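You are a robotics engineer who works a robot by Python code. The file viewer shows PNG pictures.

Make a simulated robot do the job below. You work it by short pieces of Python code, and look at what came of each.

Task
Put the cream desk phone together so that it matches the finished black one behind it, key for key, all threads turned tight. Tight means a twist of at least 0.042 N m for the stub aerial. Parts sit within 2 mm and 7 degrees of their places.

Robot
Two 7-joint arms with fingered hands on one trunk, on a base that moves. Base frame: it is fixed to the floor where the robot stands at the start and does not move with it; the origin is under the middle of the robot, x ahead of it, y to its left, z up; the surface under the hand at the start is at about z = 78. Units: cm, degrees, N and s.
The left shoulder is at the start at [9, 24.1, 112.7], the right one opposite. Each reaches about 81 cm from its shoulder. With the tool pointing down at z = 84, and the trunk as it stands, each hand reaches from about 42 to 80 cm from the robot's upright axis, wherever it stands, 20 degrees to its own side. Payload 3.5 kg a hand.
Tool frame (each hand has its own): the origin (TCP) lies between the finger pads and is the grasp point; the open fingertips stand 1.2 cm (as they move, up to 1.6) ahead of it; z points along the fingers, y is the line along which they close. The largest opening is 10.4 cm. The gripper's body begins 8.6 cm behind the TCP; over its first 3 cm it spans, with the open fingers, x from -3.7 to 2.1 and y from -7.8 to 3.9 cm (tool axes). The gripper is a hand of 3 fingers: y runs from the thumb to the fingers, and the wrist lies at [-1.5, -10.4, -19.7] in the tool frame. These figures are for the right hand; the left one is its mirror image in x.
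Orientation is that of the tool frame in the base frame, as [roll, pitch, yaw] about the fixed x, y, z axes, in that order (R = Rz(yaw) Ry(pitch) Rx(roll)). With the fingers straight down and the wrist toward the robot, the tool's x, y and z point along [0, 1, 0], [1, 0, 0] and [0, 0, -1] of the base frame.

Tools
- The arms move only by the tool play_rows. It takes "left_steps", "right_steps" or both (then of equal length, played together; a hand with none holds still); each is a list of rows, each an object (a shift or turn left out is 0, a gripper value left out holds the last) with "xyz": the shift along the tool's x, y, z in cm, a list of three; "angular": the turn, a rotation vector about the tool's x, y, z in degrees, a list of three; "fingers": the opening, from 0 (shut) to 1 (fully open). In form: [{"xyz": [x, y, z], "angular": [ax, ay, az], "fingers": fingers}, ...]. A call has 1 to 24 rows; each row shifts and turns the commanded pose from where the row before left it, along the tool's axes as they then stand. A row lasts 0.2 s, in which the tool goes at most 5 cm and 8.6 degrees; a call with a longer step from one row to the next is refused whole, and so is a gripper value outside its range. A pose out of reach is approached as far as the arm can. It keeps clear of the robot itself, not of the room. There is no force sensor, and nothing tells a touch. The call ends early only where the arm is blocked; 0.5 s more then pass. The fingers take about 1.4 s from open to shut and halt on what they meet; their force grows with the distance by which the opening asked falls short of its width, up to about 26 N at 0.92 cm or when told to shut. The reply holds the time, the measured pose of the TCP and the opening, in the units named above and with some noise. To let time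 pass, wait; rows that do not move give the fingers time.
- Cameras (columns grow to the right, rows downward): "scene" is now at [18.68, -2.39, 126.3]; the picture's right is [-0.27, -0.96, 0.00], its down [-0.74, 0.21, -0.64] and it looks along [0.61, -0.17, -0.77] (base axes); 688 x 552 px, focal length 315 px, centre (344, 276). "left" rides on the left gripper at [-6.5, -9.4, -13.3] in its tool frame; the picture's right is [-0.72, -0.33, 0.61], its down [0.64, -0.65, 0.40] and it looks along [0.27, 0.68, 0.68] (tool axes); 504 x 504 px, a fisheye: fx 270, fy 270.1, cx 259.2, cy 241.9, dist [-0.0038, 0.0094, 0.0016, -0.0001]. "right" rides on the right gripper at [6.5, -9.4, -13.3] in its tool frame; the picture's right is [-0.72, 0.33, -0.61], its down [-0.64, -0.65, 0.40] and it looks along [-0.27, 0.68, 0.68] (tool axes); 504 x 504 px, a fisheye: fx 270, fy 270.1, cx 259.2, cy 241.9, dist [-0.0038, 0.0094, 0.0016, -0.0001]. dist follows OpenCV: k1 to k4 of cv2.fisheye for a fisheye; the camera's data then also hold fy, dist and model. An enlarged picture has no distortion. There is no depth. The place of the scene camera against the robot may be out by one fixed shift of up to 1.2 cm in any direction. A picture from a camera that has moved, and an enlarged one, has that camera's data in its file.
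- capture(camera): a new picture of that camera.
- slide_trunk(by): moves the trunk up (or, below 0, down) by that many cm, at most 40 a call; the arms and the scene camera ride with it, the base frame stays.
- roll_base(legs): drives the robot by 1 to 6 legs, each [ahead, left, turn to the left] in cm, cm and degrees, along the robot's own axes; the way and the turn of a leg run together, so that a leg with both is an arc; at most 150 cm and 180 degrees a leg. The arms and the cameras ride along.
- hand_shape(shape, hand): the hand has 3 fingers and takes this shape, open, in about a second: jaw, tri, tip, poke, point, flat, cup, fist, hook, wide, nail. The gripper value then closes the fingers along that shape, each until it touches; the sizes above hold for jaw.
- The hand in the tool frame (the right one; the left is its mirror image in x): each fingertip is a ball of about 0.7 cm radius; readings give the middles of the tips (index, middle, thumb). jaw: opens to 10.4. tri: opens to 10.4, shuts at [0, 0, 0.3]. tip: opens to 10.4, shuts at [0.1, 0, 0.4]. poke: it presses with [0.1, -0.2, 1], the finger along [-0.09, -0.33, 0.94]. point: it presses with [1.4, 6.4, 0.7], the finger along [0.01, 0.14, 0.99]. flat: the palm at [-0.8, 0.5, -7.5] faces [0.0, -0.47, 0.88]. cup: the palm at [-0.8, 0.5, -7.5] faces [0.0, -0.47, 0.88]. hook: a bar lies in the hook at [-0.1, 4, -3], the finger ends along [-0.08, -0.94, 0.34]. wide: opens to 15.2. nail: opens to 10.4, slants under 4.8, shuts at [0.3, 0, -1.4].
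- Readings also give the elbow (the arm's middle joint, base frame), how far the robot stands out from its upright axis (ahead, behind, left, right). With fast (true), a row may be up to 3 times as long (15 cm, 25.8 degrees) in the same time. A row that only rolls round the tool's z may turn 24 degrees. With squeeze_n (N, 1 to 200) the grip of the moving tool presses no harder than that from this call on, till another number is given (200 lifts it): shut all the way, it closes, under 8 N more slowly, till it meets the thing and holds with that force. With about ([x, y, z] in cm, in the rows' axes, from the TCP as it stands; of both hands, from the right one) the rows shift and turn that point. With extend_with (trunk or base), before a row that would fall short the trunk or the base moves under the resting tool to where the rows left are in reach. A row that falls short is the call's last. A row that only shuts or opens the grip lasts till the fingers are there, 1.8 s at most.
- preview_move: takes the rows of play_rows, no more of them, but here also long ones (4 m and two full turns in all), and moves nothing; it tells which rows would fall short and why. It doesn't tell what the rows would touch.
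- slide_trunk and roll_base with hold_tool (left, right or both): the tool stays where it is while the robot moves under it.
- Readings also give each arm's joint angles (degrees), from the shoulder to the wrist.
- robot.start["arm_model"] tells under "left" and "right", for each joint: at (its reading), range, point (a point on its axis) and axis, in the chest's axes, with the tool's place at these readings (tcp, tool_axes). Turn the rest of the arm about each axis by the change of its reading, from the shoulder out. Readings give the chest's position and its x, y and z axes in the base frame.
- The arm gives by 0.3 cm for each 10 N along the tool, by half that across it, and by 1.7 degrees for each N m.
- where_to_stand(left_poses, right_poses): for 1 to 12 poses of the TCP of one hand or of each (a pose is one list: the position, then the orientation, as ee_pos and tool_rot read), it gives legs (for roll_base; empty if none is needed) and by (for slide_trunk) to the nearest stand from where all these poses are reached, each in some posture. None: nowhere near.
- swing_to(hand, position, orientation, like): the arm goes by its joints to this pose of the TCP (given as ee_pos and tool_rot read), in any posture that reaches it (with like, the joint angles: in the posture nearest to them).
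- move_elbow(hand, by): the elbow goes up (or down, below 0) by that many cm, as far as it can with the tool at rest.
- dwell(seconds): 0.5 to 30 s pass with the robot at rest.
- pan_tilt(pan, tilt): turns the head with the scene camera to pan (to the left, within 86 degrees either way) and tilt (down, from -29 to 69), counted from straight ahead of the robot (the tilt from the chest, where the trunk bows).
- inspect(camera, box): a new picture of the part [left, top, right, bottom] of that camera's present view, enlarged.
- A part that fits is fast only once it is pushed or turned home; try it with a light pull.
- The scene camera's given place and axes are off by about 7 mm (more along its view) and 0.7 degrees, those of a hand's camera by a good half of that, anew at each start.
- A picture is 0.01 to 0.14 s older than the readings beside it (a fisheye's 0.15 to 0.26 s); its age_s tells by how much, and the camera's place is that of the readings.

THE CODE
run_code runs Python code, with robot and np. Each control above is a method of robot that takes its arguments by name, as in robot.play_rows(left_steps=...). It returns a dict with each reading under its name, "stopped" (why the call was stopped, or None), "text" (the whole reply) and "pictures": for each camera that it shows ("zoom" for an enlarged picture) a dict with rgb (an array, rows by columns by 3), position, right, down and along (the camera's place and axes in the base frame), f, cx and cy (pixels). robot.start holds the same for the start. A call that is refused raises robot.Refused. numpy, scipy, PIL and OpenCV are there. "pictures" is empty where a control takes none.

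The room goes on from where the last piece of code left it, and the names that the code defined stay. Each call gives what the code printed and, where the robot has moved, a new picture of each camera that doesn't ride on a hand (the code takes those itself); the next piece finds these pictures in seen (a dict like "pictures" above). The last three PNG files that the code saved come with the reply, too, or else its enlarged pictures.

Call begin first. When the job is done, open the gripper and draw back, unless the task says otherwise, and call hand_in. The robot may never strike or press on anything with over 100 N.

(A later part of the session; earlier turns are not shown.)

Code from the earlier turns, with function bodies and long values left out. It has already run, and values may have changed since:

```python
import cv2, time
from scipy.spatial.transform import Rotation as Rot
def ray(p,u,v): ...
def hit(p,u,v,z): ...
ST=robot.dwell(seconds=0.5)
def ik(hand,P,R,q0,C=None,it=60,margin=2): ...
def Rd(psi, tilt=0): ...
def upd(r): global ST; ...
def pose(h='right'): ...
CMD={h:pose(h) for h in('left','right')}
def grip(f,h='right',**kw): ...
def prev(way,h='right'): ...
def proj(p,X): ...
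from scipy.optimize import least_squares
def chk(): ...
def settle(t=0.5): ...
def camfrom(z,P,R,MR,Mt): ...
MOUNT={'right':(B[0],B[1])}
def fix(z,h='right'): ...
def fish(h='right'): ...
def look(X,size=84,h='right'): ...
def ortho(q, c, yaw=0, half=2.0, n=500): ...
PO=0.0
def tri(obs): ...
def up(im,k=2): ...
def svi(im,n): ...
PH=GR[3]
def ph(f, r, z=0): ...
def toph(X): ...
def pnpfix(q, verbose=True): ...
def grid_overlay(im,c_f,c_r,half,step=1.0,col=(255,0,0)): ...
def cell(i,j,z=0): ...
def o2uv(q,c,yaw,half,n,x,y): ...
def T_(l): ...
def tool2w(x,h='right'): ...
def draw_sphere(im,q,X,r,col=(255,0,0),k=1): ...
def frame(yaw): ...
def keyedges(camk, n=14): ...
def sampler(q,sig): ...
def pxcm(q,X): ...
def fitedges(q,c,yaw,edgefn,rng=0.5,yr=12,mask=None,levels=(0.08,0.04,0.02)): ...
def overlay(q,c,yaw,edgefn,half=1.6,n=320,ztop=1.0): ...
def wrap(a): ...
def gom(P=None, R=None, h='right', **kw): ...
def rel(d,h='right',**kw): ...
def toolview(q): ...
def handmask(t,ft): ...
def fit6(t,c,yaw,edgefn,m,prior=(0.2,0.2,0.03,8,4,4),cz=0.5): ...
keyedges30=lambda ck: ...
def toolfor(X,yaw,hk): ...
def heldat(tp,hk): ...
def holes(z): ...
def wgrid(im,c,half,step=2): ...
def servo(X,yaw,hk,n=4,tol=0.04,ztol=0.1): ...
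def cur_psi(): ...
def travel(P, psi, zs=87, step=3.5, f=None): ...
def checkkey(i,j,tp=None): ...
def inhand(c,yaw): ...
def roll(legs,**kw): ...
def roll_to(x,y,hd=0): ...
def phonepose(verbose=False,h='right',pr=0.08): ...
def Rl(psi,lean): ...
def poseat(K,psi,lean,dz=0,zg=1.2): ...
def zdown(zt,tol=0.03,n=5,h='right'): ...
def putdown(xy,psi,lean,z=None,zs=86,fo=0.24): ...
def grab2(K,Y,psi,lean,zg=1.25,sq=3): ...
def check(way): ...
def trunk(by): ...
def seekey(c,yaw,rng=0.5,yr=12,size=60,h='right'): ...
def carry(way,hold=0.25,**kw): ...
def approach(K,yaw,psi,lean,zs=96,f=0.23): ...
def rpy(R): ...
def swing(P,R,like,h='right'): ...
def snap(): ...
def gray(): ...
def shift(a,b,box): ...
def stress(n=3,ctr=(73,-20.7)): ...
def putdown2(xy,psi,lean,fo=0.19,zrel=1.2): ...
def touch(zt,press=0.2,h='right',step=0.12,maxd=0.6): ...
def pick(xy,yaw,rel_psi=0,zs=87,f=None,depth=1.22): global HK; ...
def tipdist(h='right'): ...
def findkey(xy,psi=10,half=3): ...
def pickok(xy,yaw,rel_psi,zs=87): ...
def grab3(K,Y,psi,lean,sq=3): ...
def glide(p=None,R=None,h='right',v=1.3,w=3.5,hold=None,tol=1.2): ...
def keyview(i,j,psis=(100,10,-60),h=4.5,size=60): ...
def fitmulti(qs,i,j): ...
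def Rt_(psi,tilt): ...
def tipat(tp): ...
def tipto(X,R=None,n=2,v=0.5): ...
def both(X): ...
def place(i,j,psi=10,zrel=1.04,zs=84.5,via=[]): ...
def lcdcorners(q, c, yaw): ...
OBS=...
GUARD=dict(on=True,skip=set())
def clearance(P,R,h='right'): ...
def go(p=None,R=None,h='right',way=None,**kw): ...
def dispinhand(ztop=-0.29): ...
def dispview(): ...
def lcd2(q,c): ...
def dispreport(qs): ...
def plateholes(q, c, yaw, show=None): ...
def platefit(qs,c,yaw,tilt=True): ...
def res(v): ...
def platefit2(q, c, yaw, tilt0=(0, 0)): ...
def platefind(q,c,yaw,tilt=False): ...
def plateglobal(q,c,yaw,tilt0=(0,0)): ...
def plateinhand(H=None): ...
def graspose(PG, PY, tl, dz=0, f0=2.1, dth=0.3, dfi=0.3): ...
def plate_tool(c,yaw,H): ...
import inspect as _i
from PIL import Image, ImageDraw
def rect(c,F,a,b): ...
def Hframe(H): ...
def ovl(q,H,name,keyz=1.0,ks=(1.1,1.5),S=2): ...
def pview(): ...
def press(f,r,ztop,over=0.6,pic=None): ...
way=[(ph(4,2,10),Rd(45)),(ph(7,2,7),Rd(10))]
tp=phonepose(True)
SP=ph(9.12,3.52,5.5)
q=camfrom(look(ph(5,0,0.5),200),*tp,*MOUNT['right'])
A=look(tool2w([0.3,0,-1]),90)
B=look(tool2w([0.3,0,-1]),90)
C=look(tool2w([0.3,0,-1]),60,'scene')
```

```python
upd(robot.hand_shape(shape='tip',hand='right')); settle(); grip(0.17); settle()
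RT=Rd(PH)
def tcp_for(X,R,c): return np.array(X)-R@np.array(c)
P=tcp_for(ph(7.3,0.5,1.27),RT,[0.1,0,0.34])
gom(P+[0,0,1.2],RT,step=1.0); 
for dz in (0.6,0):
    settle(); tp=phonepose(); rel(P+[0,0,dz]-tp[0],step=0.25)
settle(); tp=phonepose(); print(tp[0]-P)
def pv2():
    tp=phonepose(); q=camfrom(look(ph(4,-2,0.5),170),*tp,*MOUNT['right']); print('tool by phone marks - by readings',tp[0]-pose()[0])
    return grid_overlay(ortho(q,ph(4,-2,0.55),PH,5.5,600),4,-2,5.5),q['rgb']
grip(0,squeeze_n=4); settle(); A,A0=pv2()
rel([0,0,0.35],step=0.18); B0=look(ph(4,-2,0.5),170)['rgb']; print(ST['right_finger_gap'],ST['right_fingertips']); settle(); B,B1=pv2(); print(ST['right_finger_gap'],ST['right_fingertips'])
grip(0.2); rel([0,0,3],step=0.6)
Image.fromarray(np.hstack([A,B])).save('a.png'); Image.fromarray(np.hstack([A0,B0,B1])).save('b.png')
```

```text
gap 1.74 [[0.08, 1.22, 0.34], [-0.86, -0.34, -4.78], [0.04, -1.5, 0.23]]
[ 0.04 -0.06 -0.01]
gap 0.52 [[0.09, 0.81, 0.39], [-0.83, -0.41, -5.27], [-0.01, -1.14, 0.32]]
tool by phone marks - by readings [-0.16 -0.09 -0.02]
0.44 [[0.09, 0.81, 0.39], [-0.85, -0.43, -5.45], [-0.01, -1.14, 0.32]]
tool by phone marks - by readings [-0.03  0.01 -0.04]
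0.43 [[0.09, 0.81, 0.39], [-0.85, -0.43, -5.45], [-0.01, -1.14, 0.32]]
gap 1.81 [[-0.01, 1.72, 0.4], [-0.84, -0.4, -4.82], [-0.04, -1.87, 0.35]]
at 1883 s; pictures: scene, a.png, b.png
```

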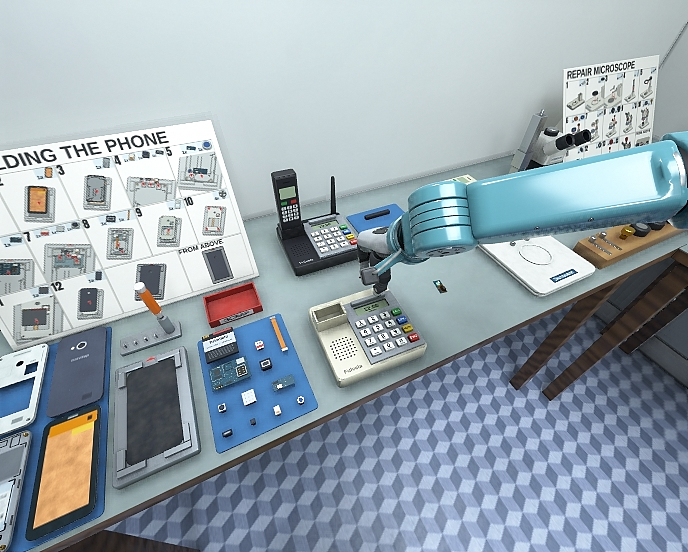

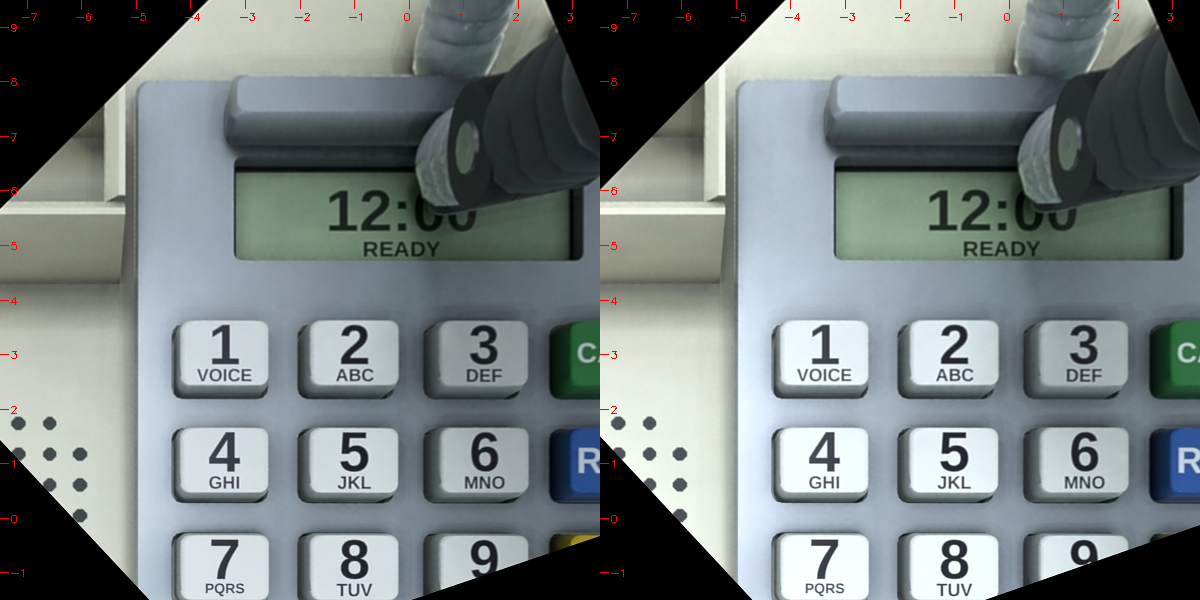

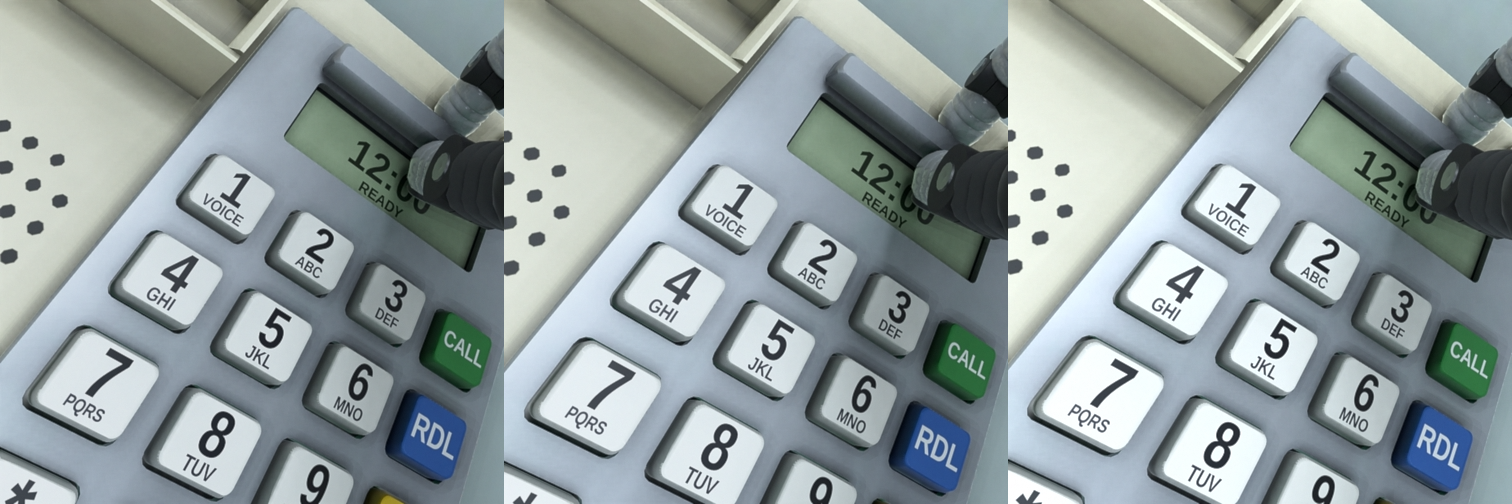

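```python
rel([0,0,5],step=1.5)
upd(robot.hand_shape(shape='tri',hand='right')); settle(); grip(0.3)
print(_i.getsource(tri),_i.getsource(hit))
V=[]
for P,ps in [([60,-15,93],-5),([62,-13,93],-75)]:
    way=[(np.array([P[0],P[1],94.]),Rd(ps)),(np.array(P,float),Rd(ps))]; check(way); go(way=way,quiet=True); settle(); cur_psi()
    V.append(look([64.1,-15,83],130))
Image.fromarray(np.hstack([v['rgb'] for v in V])).save('a.png')
```

```text
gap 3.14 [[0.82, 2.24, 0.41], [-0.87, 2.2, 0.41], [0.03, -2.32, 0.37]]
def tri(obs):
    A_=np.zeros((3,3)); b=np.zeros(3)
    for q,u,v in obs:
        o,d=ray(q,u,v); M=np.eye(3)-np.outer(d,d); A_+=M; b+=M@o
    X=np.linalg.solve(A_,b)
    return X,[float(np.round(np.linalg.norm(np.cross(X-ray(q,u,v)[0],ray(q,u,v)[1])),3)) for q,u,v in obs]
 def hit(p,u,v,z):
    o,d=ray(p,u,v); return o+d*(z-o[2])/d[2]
at 1893 s; pictures: scene, a.png
```

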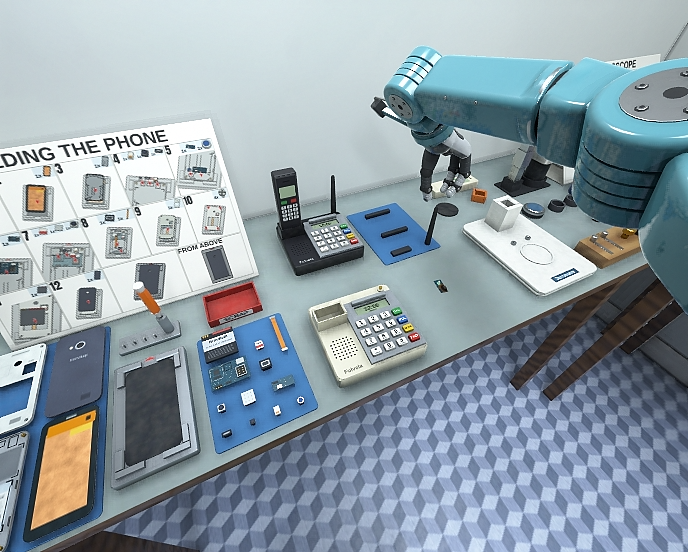

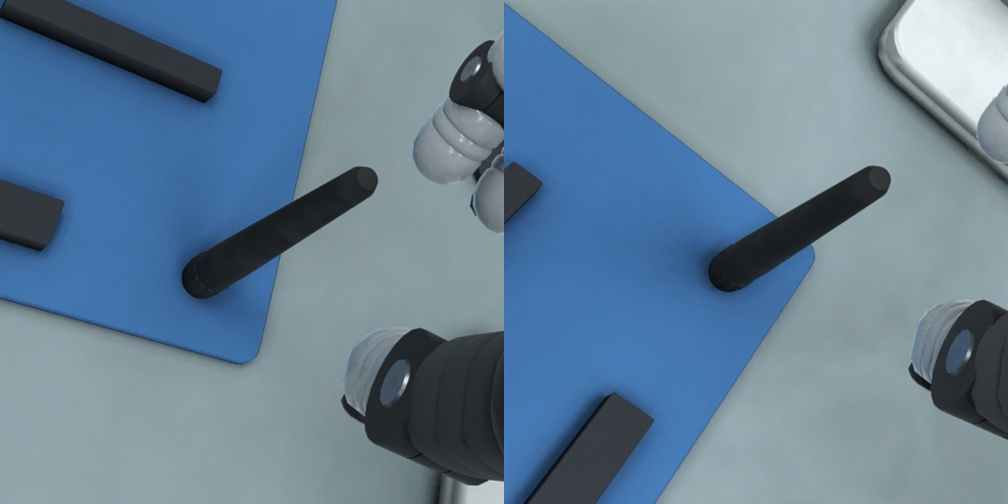

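```python
from scipy.ndimage import map_coordinates
X,e=tri([(V[0],362,182),(V[1],372,182)]); print('top',X,e)
def rodprofile(q,A,B,ts,thr=None,half=1.1):
    # across the rod from A to B: offsets of the two outline edges (cm) at distance t from A
    A=np.array(A,float); d=(np.array(B)-A); d/=np.linalg.norm(d); g=q['rgb'].astype(float).max(2); out=[]
    for t in ts:
        X=A+d*t; n=np.cross(d,X-q['position']); n/=np.linalg.norm(n); s=np.linspace(-half,half,221)
        uv=proj(q,X+s[:,None]*n); v=map_coordinates(g,[uv[:,1]+PO,uv[:,0]+PO],order=1,mode='nearest')
        k=90+np.argmin(v[90:131]); dark=np.median(v[k-8:k+9]); res=[]
        for sg in (-1,1):
            i=k
            while 0<i<220 and v[i]<dark+38: i+=sg
            bg=v[np.clip(i+sg*8,0,220)]; lv=(bg+v[np.clip(i-sg*8,0,220)])/2; i=np.clip(i-sg*8,0,220)
            while 0<i<220 and v[i]<lv: i+=sg
            res.append(s[i]-sg*0.005)
        out.append((t,(res[0]+res[1])/2,res[1]-res[0],n))
    return out
M=[];b=[]
for q in V:
    o=rodprofile(q,[X[0],X[1],78.2],X,np.arange(0.3,9.6,0.7)); print(' '.join('%.1f:%.2f/%.2f'%a[:3] for a in o))
    for t,c,w,n in o[1:-1]: M.append(np.r_[n[:2],n[:2]*t]); b.append(c)
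s=np.linalg.lstsq(np.array(M),np.array(b),rcond=None)[0]; print(s, 'base',X[:2]+s[:2],'top',X[:2]+s[:2]+s[2:]*9.7)
```

```text
top [ 63.84 -14.89  87.89] [0.015, 0.015]
0.3:-0.00/1.37 1.0:-0.00/1.37 1.7:-0.00/1.29 2.4:-0.00/1.27 3.1:-0.00/1.23 3.8:-0.00/1.19 4.5:0.00/1.14 5.2:0.01/1.10 5.9:0.01/1.06 6.6:0.00/1.02 7.3:0.00/0.98 8.0:0.01/0.93 8.7:0.01/0.89 9.4:0.01/0.85
0.3:0.04/1.38 1.0:0.06/1.35 1.7:0.05/1.29 2.4:0.05/1.27 3.1:0.05/1.23 3.8:0.05/1.19 4.5:0.05/1.15 5.2:0.04/1.10 5.9:0.04/1.06 6.6:0.04/1.02 7.3:0.04/0.98 8.0:0.04/0.93 8.7:0.04/0.89 9.4:0.04/0.85
[ 0.05 -0.03 -0.    0.  ] base [ 63.89 -14.93] top [ 63.87 -14.9 ]
at 1893 s; pictures: none, as the robot has not moved
```

```python
AE=np.array([63.88,-14.92,78.2])
for f in (0.14,0.09): grip(f)
grip(0.3)
GUARD['skip']=list(set(list(GUARD['skip'])+['aerial']))
RA=Rd(0); PA=AE+[0,0,5.1+0.38]-RA@np.array([0,0.15,0])
way=[(np.r_[PA[:2],92.],RA)]; check(way); go(way=way,quiet=True); settle(); cur_psi()
gom(np.r_[PA[:2],89.5],RA,step=1); settle(); print(pose()[0],PA)
gom(PA+[0,0,1],RA,step=0.8); settle(); gom(PA,RA,step=0.4); settle(); gom(PA,RA,step=0.4); settle(); print(pose()[0]-PA)
QA0=look(AE+[0,0,3.5],130)
```

```text
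gap 1.63 [[0.93, 1.46, 0.44], [-0.88, 1.46, 0.31], [0.02, -1.45, 0.31]]
gap 1.01 [[0.86, 1.13, 0.4], [-0.89, 1.19, 0.34], [0.01, -0.9, 0.22]]
gap 3.0 [[0.92, 2.22, 0.35], [-0.92, 2.28, 0.42], [0.07, -2.38, 0.31]]
[ 63.67 -14.79  89.57] [ 63.73 -14.92  83.68]
[0.07 0.27 0.09]
at 1906 s; pictures: scene, 3186_zoom.png
```

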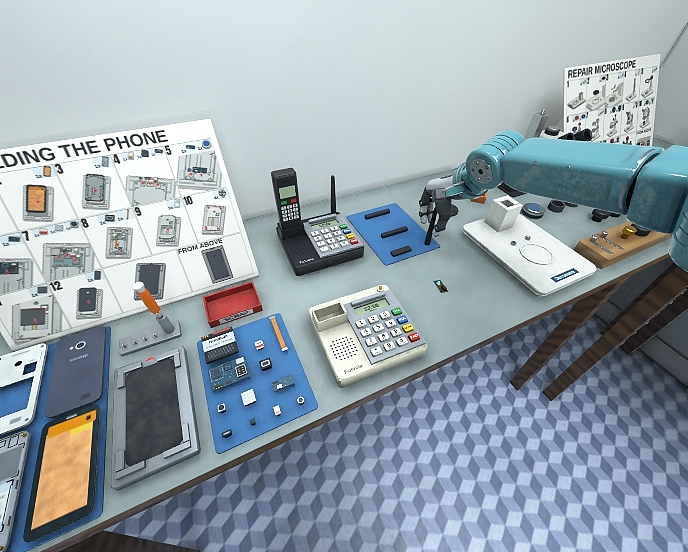

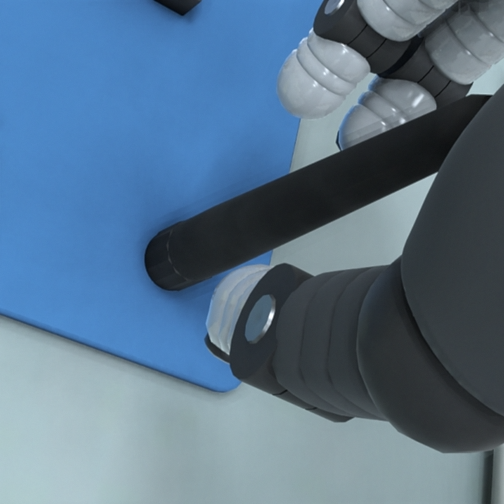

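```python
def arad(t): return np.where(t<1.2,0.685,0.5*(1.40-0.058*t))
def aer_edges(q,B,d):
    # outline points and outward directions (3D) of the aerial with base centre B and axis d
    pts=[];nr=[]
    for t in np.r_[0.2,0.5,0.8,np.arange(1.6,9.3,0.35)]:
        X=B+d*t; v=q['position']-X; v-=d*(v@d); D=np.linalg.norm(v); v/=D; n=np.cross(d,v); r=float(arad(t)); s=r/D
        for sg in (1,-1): u=v*s+sg*n*np.sqrt(1-s*s); pts.append(X+r*u); nr.append(u)
    v=q['position']-B; v-=d*(v@d); v/=np.linalg.norm(v); n=np.cross(d,v)
    for a in np.radians(np.arange(-70,71,14)): u=v*np.cos(a)+n*np.sin(a); pts.append(B+0.685*u); nr.append(u)
    return np.array(pts),np.array(nr)
def aer_meas(q,B,d,w=0.3,nrim=11):
    g=q['rgb'].astype(float).max(2); P,N=aer_edges(q,B,d); U=proj(q,P); out=[]
    tang=np.cross(N,d); tang[:-nrim]=d
    T=proj(q,P+0.05*tang)-U; T/=np.linalg.norm(T,axis=1)[:,None]; n2=np.c_[T[:,1],-T[:,0]]; O=proj(q,P+0.05*N)-U; n2*=np.sign((n2*O).sum(1))[:,None]
    for i in range(len(P)):
        k=q['f']/np.linalg.norm(P[i]-q['position']); s=np.arange(-w*k,w*k,0.25); uv=U[i]+s[:,None]*n2[i]
        if uv.min()<2 or uv[:,0].max()>g.shape[1]-3 or uv[:,1].max()>g.shape[0]-3: continue
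        v=map_coordinates(g,[uv[:,1]+PO,uv[:,0]+PO],order=1); dv=v[8:]-v[:-8]; dv=dv*(v[:-8]<75); j=dv.argmax()
        if dv[j]>22 and v[0]<75: out.append((i,U[i]+s[j+4]*n2[i],n2[i],k))
    return out
def aer_fit(views,B0,d0,prior,show=None):
    # prior(B,d) -> extra residuals
    v=np.r_[B0,0,0]; d0=np.array(d0,float); e1=np.cross(d0,[1,0,0]); e1/=np.linalg.norm(e1); e2=np.cross(d0,e1)
    def bd(v): d=d0+v[3]*e1+v[4]*e2; return v[:3],d/np.linalg.norm(d)
    for w in (0.45,0.25,0.12):
        Ms=[aer_meas(q,*bd(v),w) for q in views]
        def res(v):
            r=[prior(*bd(v))]
            for q,M in zip(views,Ms):
                U=proj(q,aer_edges(q,*bd(v))[0]); r.append(np.array([((U[i]-u)@n)/k/0.02 for i,u,n,k in M]))
            return np.concatenate(r)
        s=least_squares(res,v,loss='cauchy'); v=s.x
    if show:
        ims=[]
        for q,M in zip(views,Ms):
            im=q['rgb'].copy()
            for u in proj(q,aer_edges(q,*bd(v))[0]): cv2.circle(im,(int(round(u[0])),int(round(u[1]))),1,(255,0,0),-1)
            ims.append(im[:504])
        Image.fromarray(np.hstack(ims)).save(show)
    print('  aerial fit n',[len(M) for M in Ms],'med',round(np.median(np.abs(s.fun))*0.02,3))
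    return bd(v)
B,d=aer_fit([QA0],AE,[0,0,1],lambda B,d:np.r_[(B[2]-78.2)/0.002,d[:2]/0.0005],'a.png')
P_,R_=pose(); print(B,d,R_.T@(B+[0,0,5.1]-P_), np.degrees(Rot.from_matrix(R_@RA.T).as_rotvec()))
```

```text
aerial fit n [60] med 0.008
[ 63.95 -14.72  78.2 ] [-0.  0.  1.] [-0.07  0.14  0.47] [ 0.4 -0.2 -0. ]
at 1906 s; pictures: a.png
```

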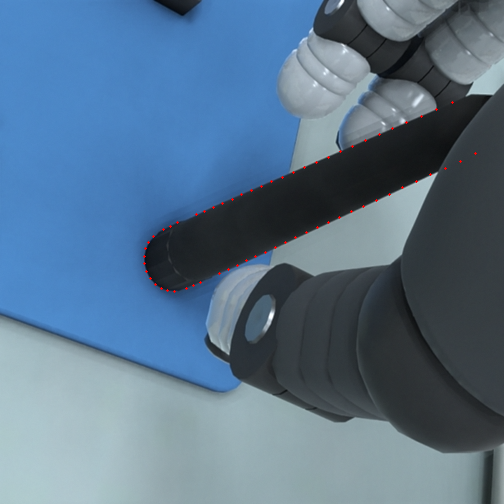

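```python
gom(P_+[-0.06,-0.07,0],RA); settle()
grip(0.17); grip(0,squeeze_n=6); settle()
q=look(AE+[0,0,3.5],130); P_,R_=pose(); print(ST['right_fingertips'])
B,d=aer_fit([q],B,[0,0,1],lambda B,d:np.r_[(B[2]-78.2)/0.002,d[:2]/0.01]); print(B,d,R_.T@(B+d*5.1-P_),R_.T@d)
AB=R_.T@(B-P_); AD=R_.T@d; print('tool frame',AB,AD)
def toolcam(q): return camfrom(q,np.zeros(3),np.eye(3),*MOUNT['right'])
def aer_inhand(AB,AD,show=None):
    q=toolcam(look(tool2w(AB+3.2*AD),130)); G=AB+AD*(0.37-AB[2])/AD[2]
    B,d=aer_fit([q],AB,AD,lambda B,d:np.r_[(B[2]-AB[2])/0.03,((B+d*(0.37-B[2])/d[2])-G)[:2]/0.02],show)
    print('  base',B,'axis',np.round(d,4),'grip',B+d*(0.37-B[2])/d[2]); return B,d
grip(0,squeeze_n=10); settle()
rel([0,0,1.0],step=0.3); settle(); AB1,AD1=aer_inhand(AB,AD,'a.png'); print(ST['right_fingertips'])
```

```text
gap 1.95 [[0.96, 1.5, 0.35], [-0.92, 1.41, 0.31], [-0.01, -1.41, 0.17]]
gap 0.34 [[0.71, 0.86, 0.41], [-0.9, 0.62, 0.42], [0.0, -0.94, 0.25]]
[[0.71, 0.86, 0.41], [-0.9, 0.62, 0.42], [0.0, -0.94, 0.25]]
  aerial fit n [49] med 0.006
[ 63.73 -14.94  78.2 ] [0.   0.02 1.  ] [0.13 0.09 0.4 ] [ 0.02  0.   -1.  ]
tool frame [0.03 0.07 5.5 ] [ 0.02  0.   -1.  ]
gap 0.37 [[0.92, 0.74, 0.43], [-0.95, 0.58, 0.27], [0.05, -0.96, 0.12]]
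  aerial fit n [50] med 0.01
  base [0.15 0.05 5.5 ] axis [ 0.01  0.01 -1.  ] grip [0.18 0.09 0.37]
[[0.92, 0.74, 0.43], [-0.85, 0.64, 0.39], [0.05, -0.96, 0.12]]
at 1913 s; pictures: scene, a.png
```

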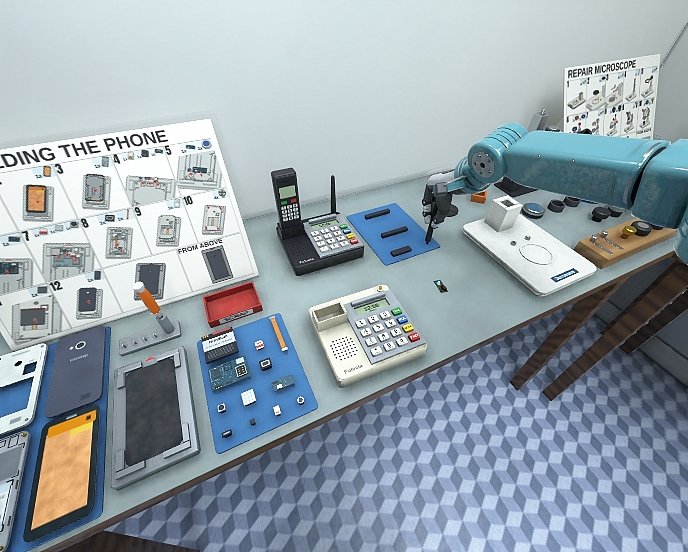

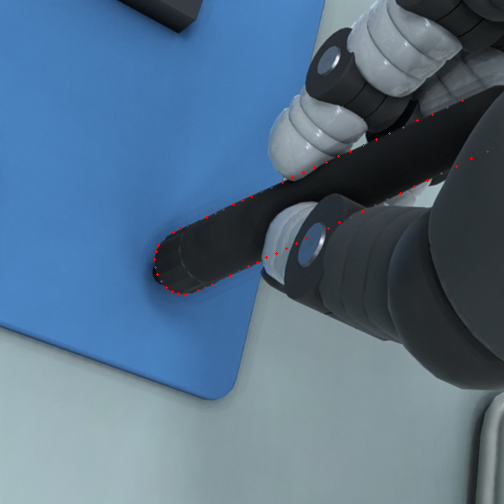

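```python
def aer_inhand(AB,AD,show=None,G=(0.13,0.09),zs=0.5,gs=0.02):
    q=toolcam(look(tool2w(AB+3.2*AD),130))
    B,d=aer_fit([q],AB,AD,lambda B,d:np.r_[(B[2]-AB[2])/zs,((B+d*(0.37-B[2])/d[2])[:2]-G)/gs],show)
    print('  base',B,'axis',np.round(d*57.3,2),'grip',B+d*(0.37-B[2])/d[2]); return B,d
AB1,AD1=aer_inhand(AB1,AD1)
rel([0,0,2.0],step=0.4); settle(); AB2,AD2=aer_inhand(AB1,AD1); print(ST['right_fingertips'])
settle(2); AB2,AD2=aer_inhand(AB2,AD2,'a.png'); print(ST['right_fingertips'])
q=look(tool2w([0,0,1]),60,'scene'); Image.fromarray(q['rgb']).save('b.png')
```

```text
aerial fit n [49] med 0.009
  base [0.14 0.07 5.55] axis [  0.57   0.24 -57.3 ] grip [0.19 0.09 0.37]
  aerial fit n [47] med 0.007
  base [0.14 0.07 5.55] axis [  0.59   0.24 -57.3 ] grip [0.19 0.09 0.37]
[[0.92, 0.74, 0.43], [-0.85, 0.64, 0.39], [0.05, -0.96, 0.12]]
  aerial fit n [47] med 0.007
  base [0.15 0.04 5.5 ] axis [  0.42   0.54 -57.3 ] grip [0.19 0.09 0.37]
[[0.92, 0.74, 0.43], [-0.85, 0.64, 0.39], [0.05, -0.96, 0.12]]
at 1916 s; pictures: scene, a.png, b.png
```

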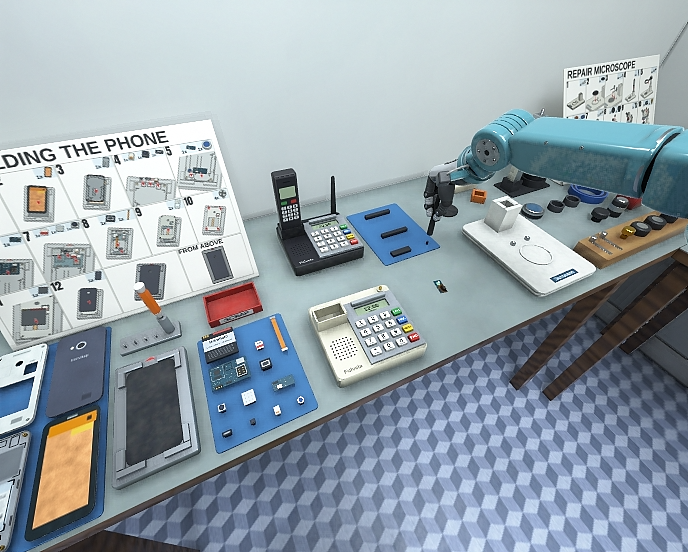

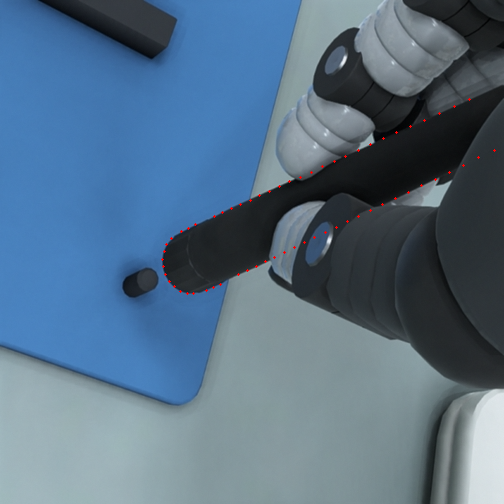

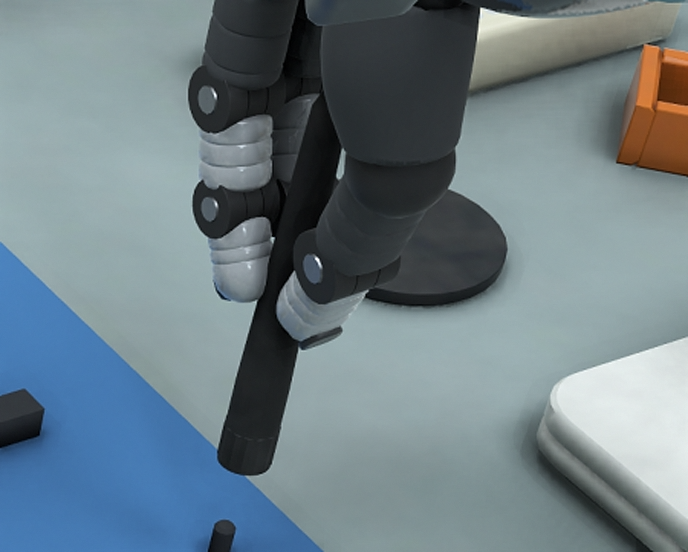

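```python
del OBS['aerial']
AB=np.array([0.15,0.05,5.52]); AD=np.array([0.009,0.007,-1.]); AD/=np.linalg.norm(AD)
def aer_tool(X,psi,AB,AD):
    R=Rd(psi); w=np.cross(R@AD,[0,0,1]); R=Rot.from_rotvec(w).as_matrix()@R
    return np.array(X)-R@AB,R
STUD=(9.12,3.52)
P1,R1=aer_tool(ph(*STUD,4),45,AB,AD); P2,R2=aer_tool(ph(*STUD,1.6),90,AB,AD)
P0,R0=CMD['right']
way=[(np.r_[P0[:2],90.5],R0),(P1,R1),(P2+[0,0,1],R2),(P2,R2)]
check(way)
for P,R in way: glide(P,R,v=1.5,w=5)
cur_psi(); settle(); gom(P2,R2); settle()
AB2,AD2=aer_inhand(AB,AD,G=(0.19,0.09)); print(ST['right_fingertips'],ST['right_joint angles'])
tp=phonepose(True); print('base at',toph(tp[0]+tp[1]@AB2))
q=camfrom(look(ph(*STUD,1.0),60),*tp,*MOUNT['right']); QS1=q
def circ(c,r,n=40): a=np.linspace(0,2*np.pi,n); return np.array(c)+r*np.c_[np.cos(a),np.sin(a),0*a]
def draw(q,curves,name,S=2):
    im=Image.fromarray(q['rgb']).resize((q['rgb'].shape[1]*S,q['rgb'].shape[0]*S),Image.LANCZOS); d=ImageDraw.Draw(im)
    for X,col in curves: d.line([tuple((u+0.5)*S) for u in proj(q,X)],fill=col,width=1)
    im.save(name)
draw(q,[(circ(ph(*STUD,0.7),0.21),'red'),(circ(ph(*STUD,0.2),0.675),'cyan'),(circ(tp[0]+tp[1]@AB2,0.685),'lime')],'a.png')
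Image.fromarray(look(ph(*STUD,1.5),52,'scene')['rgb']).save('b.png')
```

```text
aerial fit n [49] med 0.008
  base [ 0.02 -0.02  5.49] axis [  2.18   1.3  -57.24] grip [0.22 0.1  0.37]
[[0.89, 0.75, 0.34], [-0.89, 0.37, 0.38], [0.03, -0.76, 0.33]] [99.0, 39.0, -91.4, 70.2, 122.8, -68.6, -66.2]
pnp [45] [-0.16 -0.03  0.03  0.05  0.05  0.06]
base at [9.25 3.55 1.53]
at 1929 s; pictures: scene, a.png, b.png
```

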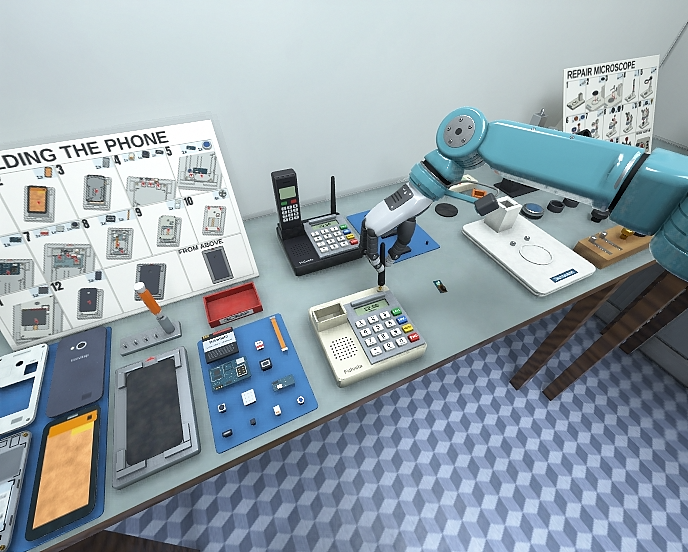

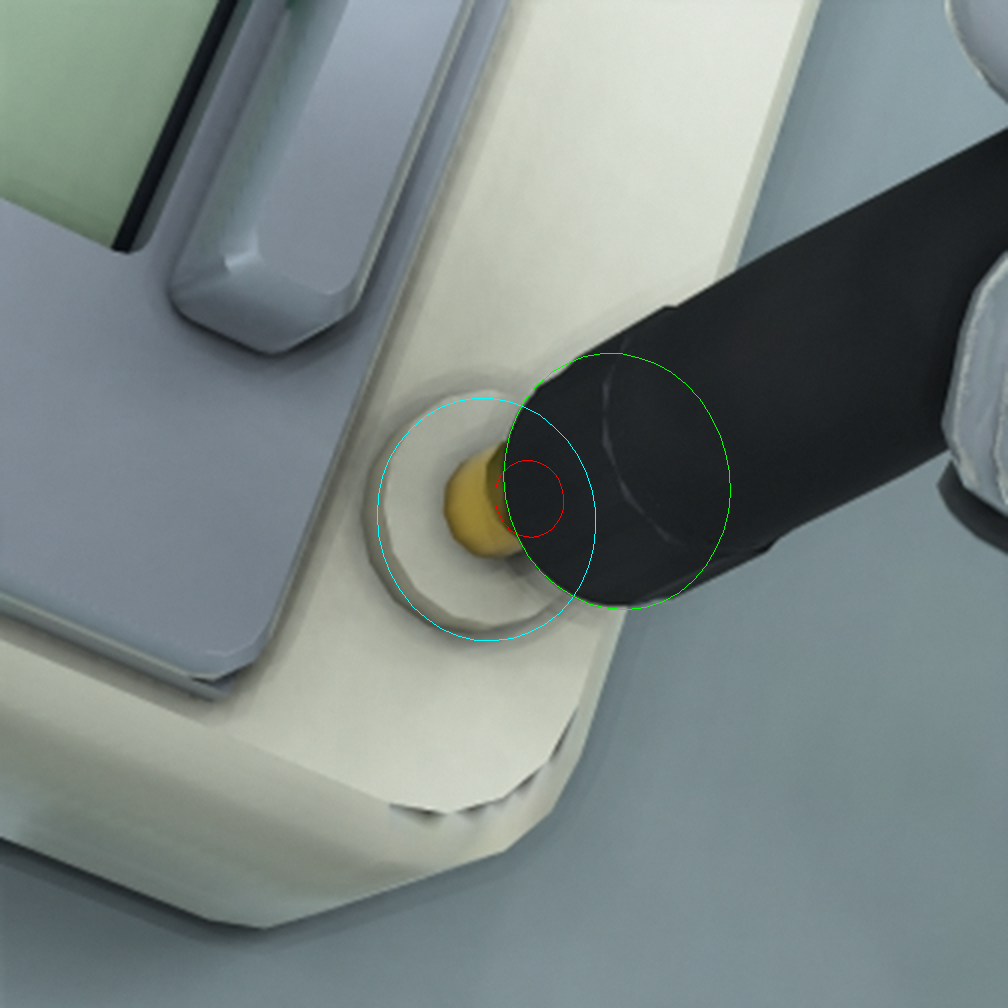

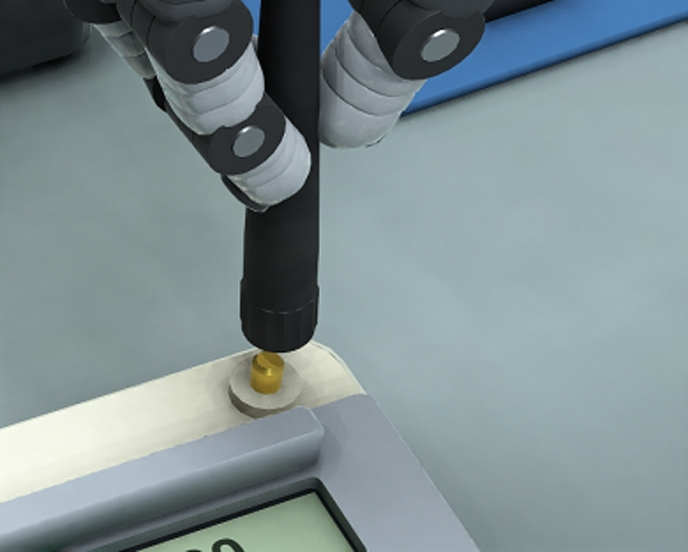

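```python
BOSS=ph(*STUD,0.2)
qs=look(ph(*STUD,1.5),52,'scene')
def shiftcam(q,u,v,X):
    o,d=ray(q,u,v); return X-(o+d*((X-o)@d))
dS=shiftcam(qs,265.5,384,BOSS); dH=shiftcam(QS1,494/2-0.5,510/2-0.5,BOSS); print(dS,dH)
def sh(q,d): q=dict(q); q['position']=q['position']+d; return q
cur=[(circ(ph(*STUD,0.85),0.22),'red'),(circ(ph(*STUD,0.2),0.3),'red'),(circ(ph(*STUD,0.2),0.675),'cyan')]
draw(sh(qs,dS),cur,'b.png'); draw(sh(QS1,dH),cur,'a.png')
def aer_world(B0,d0,show=None):
    tp=phonepose(); tp=(tp[0]+dH,tp[1])
    qh=camfrom(look(B0+3.2*d0,130),*tp,*MOUNT['right']); qs=sh(look(B0+2.5*d0-dS,60,'scene'),dS)
    B,d=aer_fit([qh,qs],B0,d0,lambda B,d:(B-B0)/2.0,show)
    F=frame(PH); print('  base',toph(B),'tilt f,r',np.round((F.T@d)[:2]*57.3,2),'| tool',tp[1].T@(B-tp[0]),np.round(tp[1].T@d*57.3,2))
    return B,d,tp
B,d,tp2=aer_world(tp[0]+tp[1]@AB2,tp[1]@AD2,'c.png')
```

```text
[ 0.37 -1.31  0.75] [ 0.   -0.05 -0.02]
  aerial fit n [47, 56] med 0.006
  base [9.17 3.65 1.7 ] tilt f,r [ 0.51 -3.56] | tool [ 0.08 -0.09  5.3 ] [  0.6    3.84 -57.17]
at 1929 s; pictures: b.png, a.png, c.png
```

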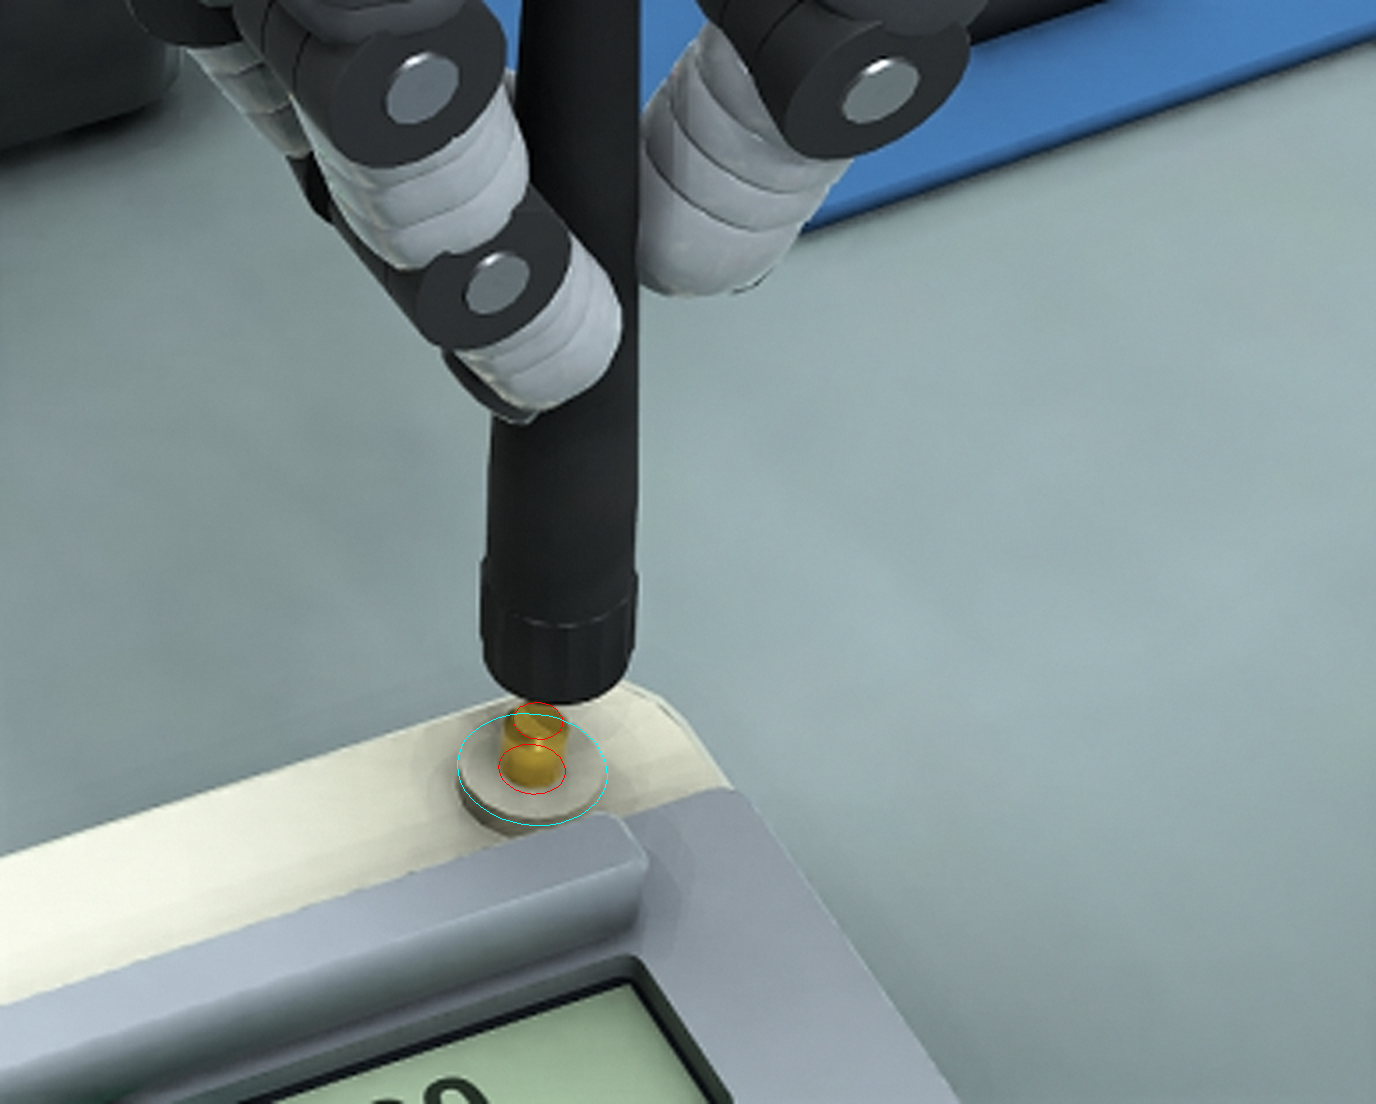

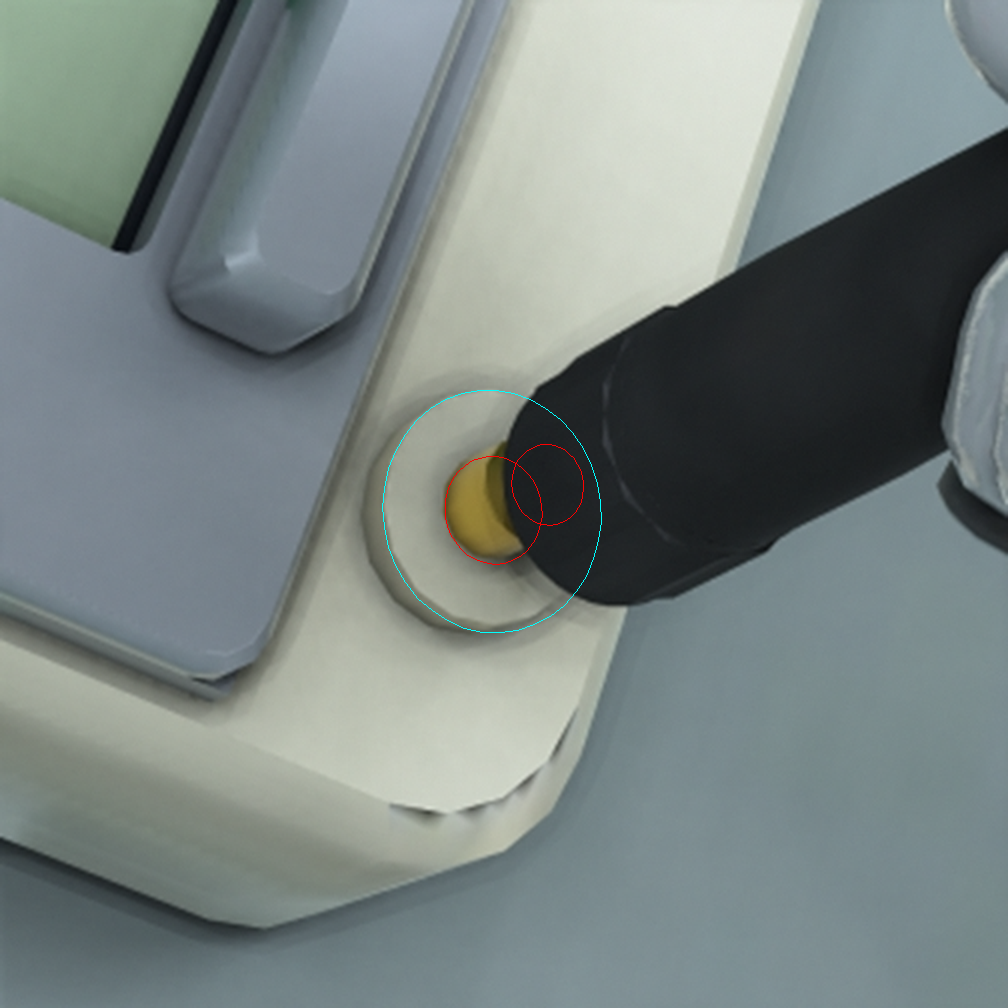

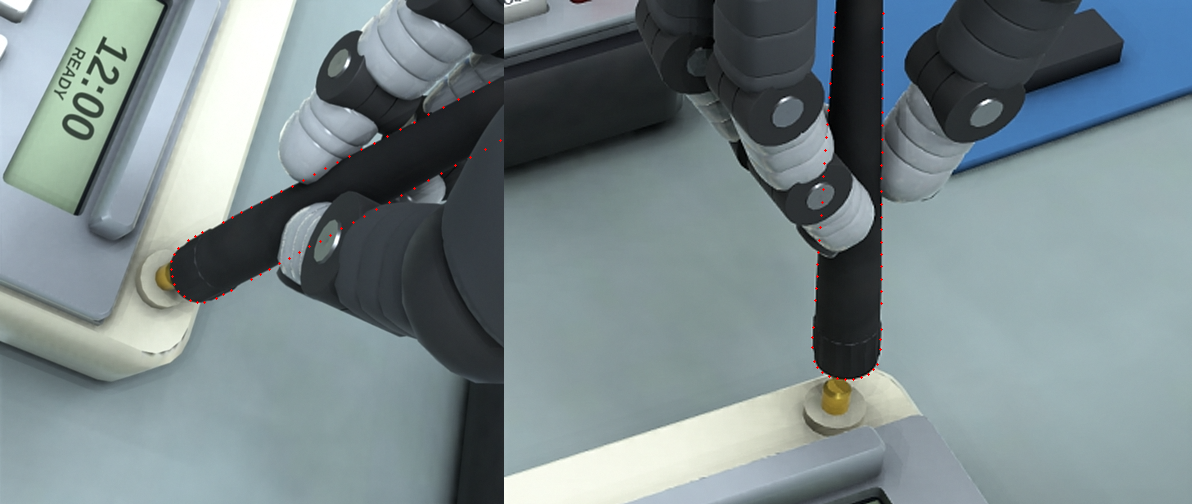

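```python
dS=shiftcam(qs,265.5,381.8,BOSS)
def aer_move(B,d,Xt,g=1.0,step=0.3):
    Pc,Rc=CMD['right']; W=Rot.from_rotvec(np.cross(d,[0,0,1])*g).as_matrix(); Pm=pose()[0]
    Pn=Pc+(W-np.eye(3))@(Pm-B)+g*(np.array(Xt)-B); go(Pn,W@Rc,step=step,ang=1.5,quiet=True); settle()
    return B+g*(np.array(Xt)-B),W@d
B,d,tp2=aer_world(B,d)
for k in range(3):
    B,d=aer_move(B,d,ph(*STUD,1.15),1.0 if k==0 else 0.8); B,d,tp2=aer_world(B,d,'c.png'); print(ST['right_fingertips'])
    if np.linalg.norm((B-BOSS)[:2])<0.035 and np.linalg.norm(d[:2])<0.015: break
```

```text
aerial fit n [48, 56] med 0.006
  base [9.17 3.66 1.65] tilt f,r [ 0.52 -3.55] | tool [ 0.08 -0.09  5.35] [  0.59   3.83 -57.17]
  aerial fit n [46, 52] med 0.007
  base [9.08 3.48 1.15] tilt f,r [-0.03  0.36] | tool [ 0.1  -0.07  5.36] [  0.45   3.67 -57.18]
[[0.89, 0.75, 0.34], [-0.89, 0.37, 0.38], [0.03, -0.76, 0.33]]
  aerial fit n [48, 52] med 0.006
  base [9.09 3.48 1.14] tilt f,r [-0.11  0.54] | tool [ 0.11 -0.06  5.39] [  0.5    3.47 -57.19]
[[0.89, 0.75, 0.34], [-0.89, 0.37, 0.38], [0.03, -0.76, 0.33]]
  aerial fit n [46, 55] med 0.006
  base [9.09 3.45 1.13] tilt f,r [-0.    0.08] | tool [ 0.13 -0.04  5.41] [  0.55   3.39 -57.2 ]
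[[0.89, 0.75, 0.34], [-0.89, 0.37, 0.38], [0.03, -0.76, 0.33]]
at 1932 s; pictures: scene, c.png
```

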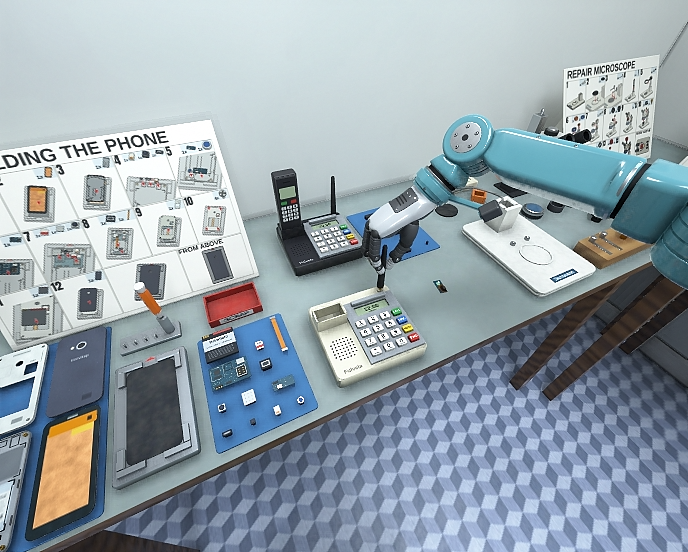

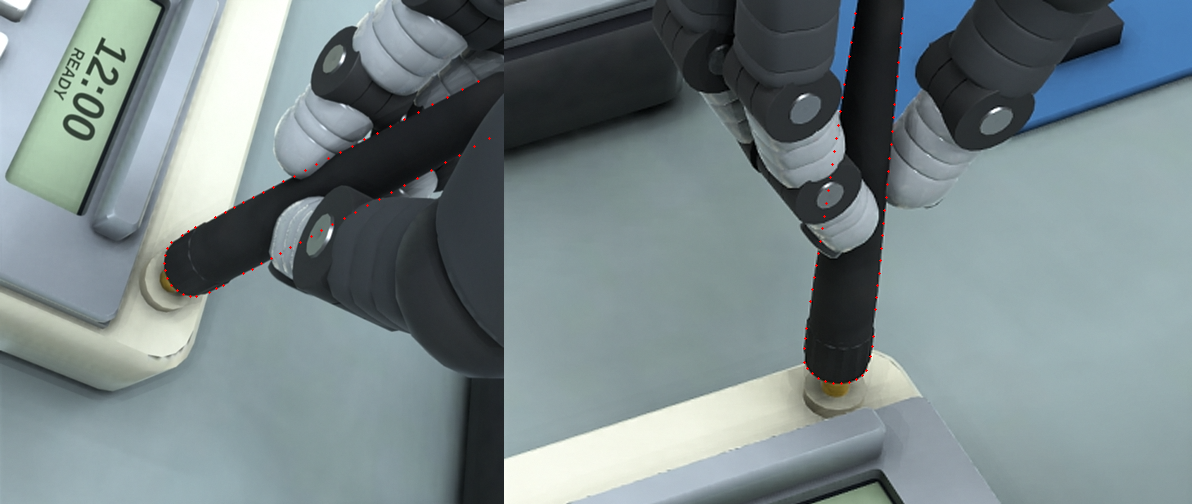

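```python
def both(name):
    tp=phonepose(); tp=(tp[0]+dH,tp[1]); qh=camfrom(look(ph(*STUD,0.8),48),*tp,*MOUNT['right']); qs=sh(look(ph(*STUD,0.8)-dS,52,'scene'),dS); ims=[]
    for q,cr in ((qh,None),(qs,1)):
        S=2 if cr is None else 3
        im=Image.fromarray(q['rgb']).resize((q['rgb'].shape[1]*S,q['rgb'].shape[0]*S),Image.LANCZOS); dd=ImageDraw.Draw(im)
        dd.line([tuple((u+0.5)*S) for u in proj(q,circ(BOSS,0.675))],fill='cyan',width=1)
        c=proj(q,ph(*STUD,0.7)[None])[0]*S; ims.append(np.array(im.crop((int(c[0])-300,int(c[1])-300,int(c[0])+300,int(c[1])+300))))
    Image.fromarray(np.hstack(ims)).save(name)
rel(frame(PH)@[0.03,0.07,0]); settle(); B,d,tp2=aer_world(B,d); both('a.png')
for k in range(3):
    e=(BOSS-B)*[1,1,0]*0.7; rel(e+[0,0,-0.15],step=0.08); settle(); B,d,tp2=aer_world(B+[0,0,-0.1],d); print('   tool z',toph(tp2[0])[2],CMD['right'][0][2])
both('b.png')
```

```text
aerial fit n [46, 54] med 0.006
  base [9.17 3.47 1.13] tilt f,r [-0.   0.1] | tool [ 0.13 -0.06  5.38] [  0.56   3.4  -57.2 ]
  aerial fit n [46, 54] med 0.007
  base [9.16 3.51 1.02] tilt f,r [-0.03  0.08] | tool [ 0.13 -0.06  5.39] [  0.56   3.41 -57.2 ]
   tool z 6.405466439282748 87.33450548793411
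  aerial fit n [46, 53] med 0.007
  base [9.12 3.54 0.81] tilt f,r [0.04 0.63] | tool [0.14 0.   5.41] [  0.39   2.88 -57.23]
   tool z 6.203893129863914 87.1845054879341
  aerial fit n [47, 52] med 0.007
  base [9.11 3.52 0.68] tilt f,r [-0.36  0.42] | tool [ 0.12 -0.01  5.4 ] [  0.85   3.03 -57.21]
   tool z 6.076976202668305 87.0345054879341
marks disagree [-0.34 -0.18  0.  ] [-0.    0.01  0.01]
at 1937 s; pictures: scene, a.png, b.png
```

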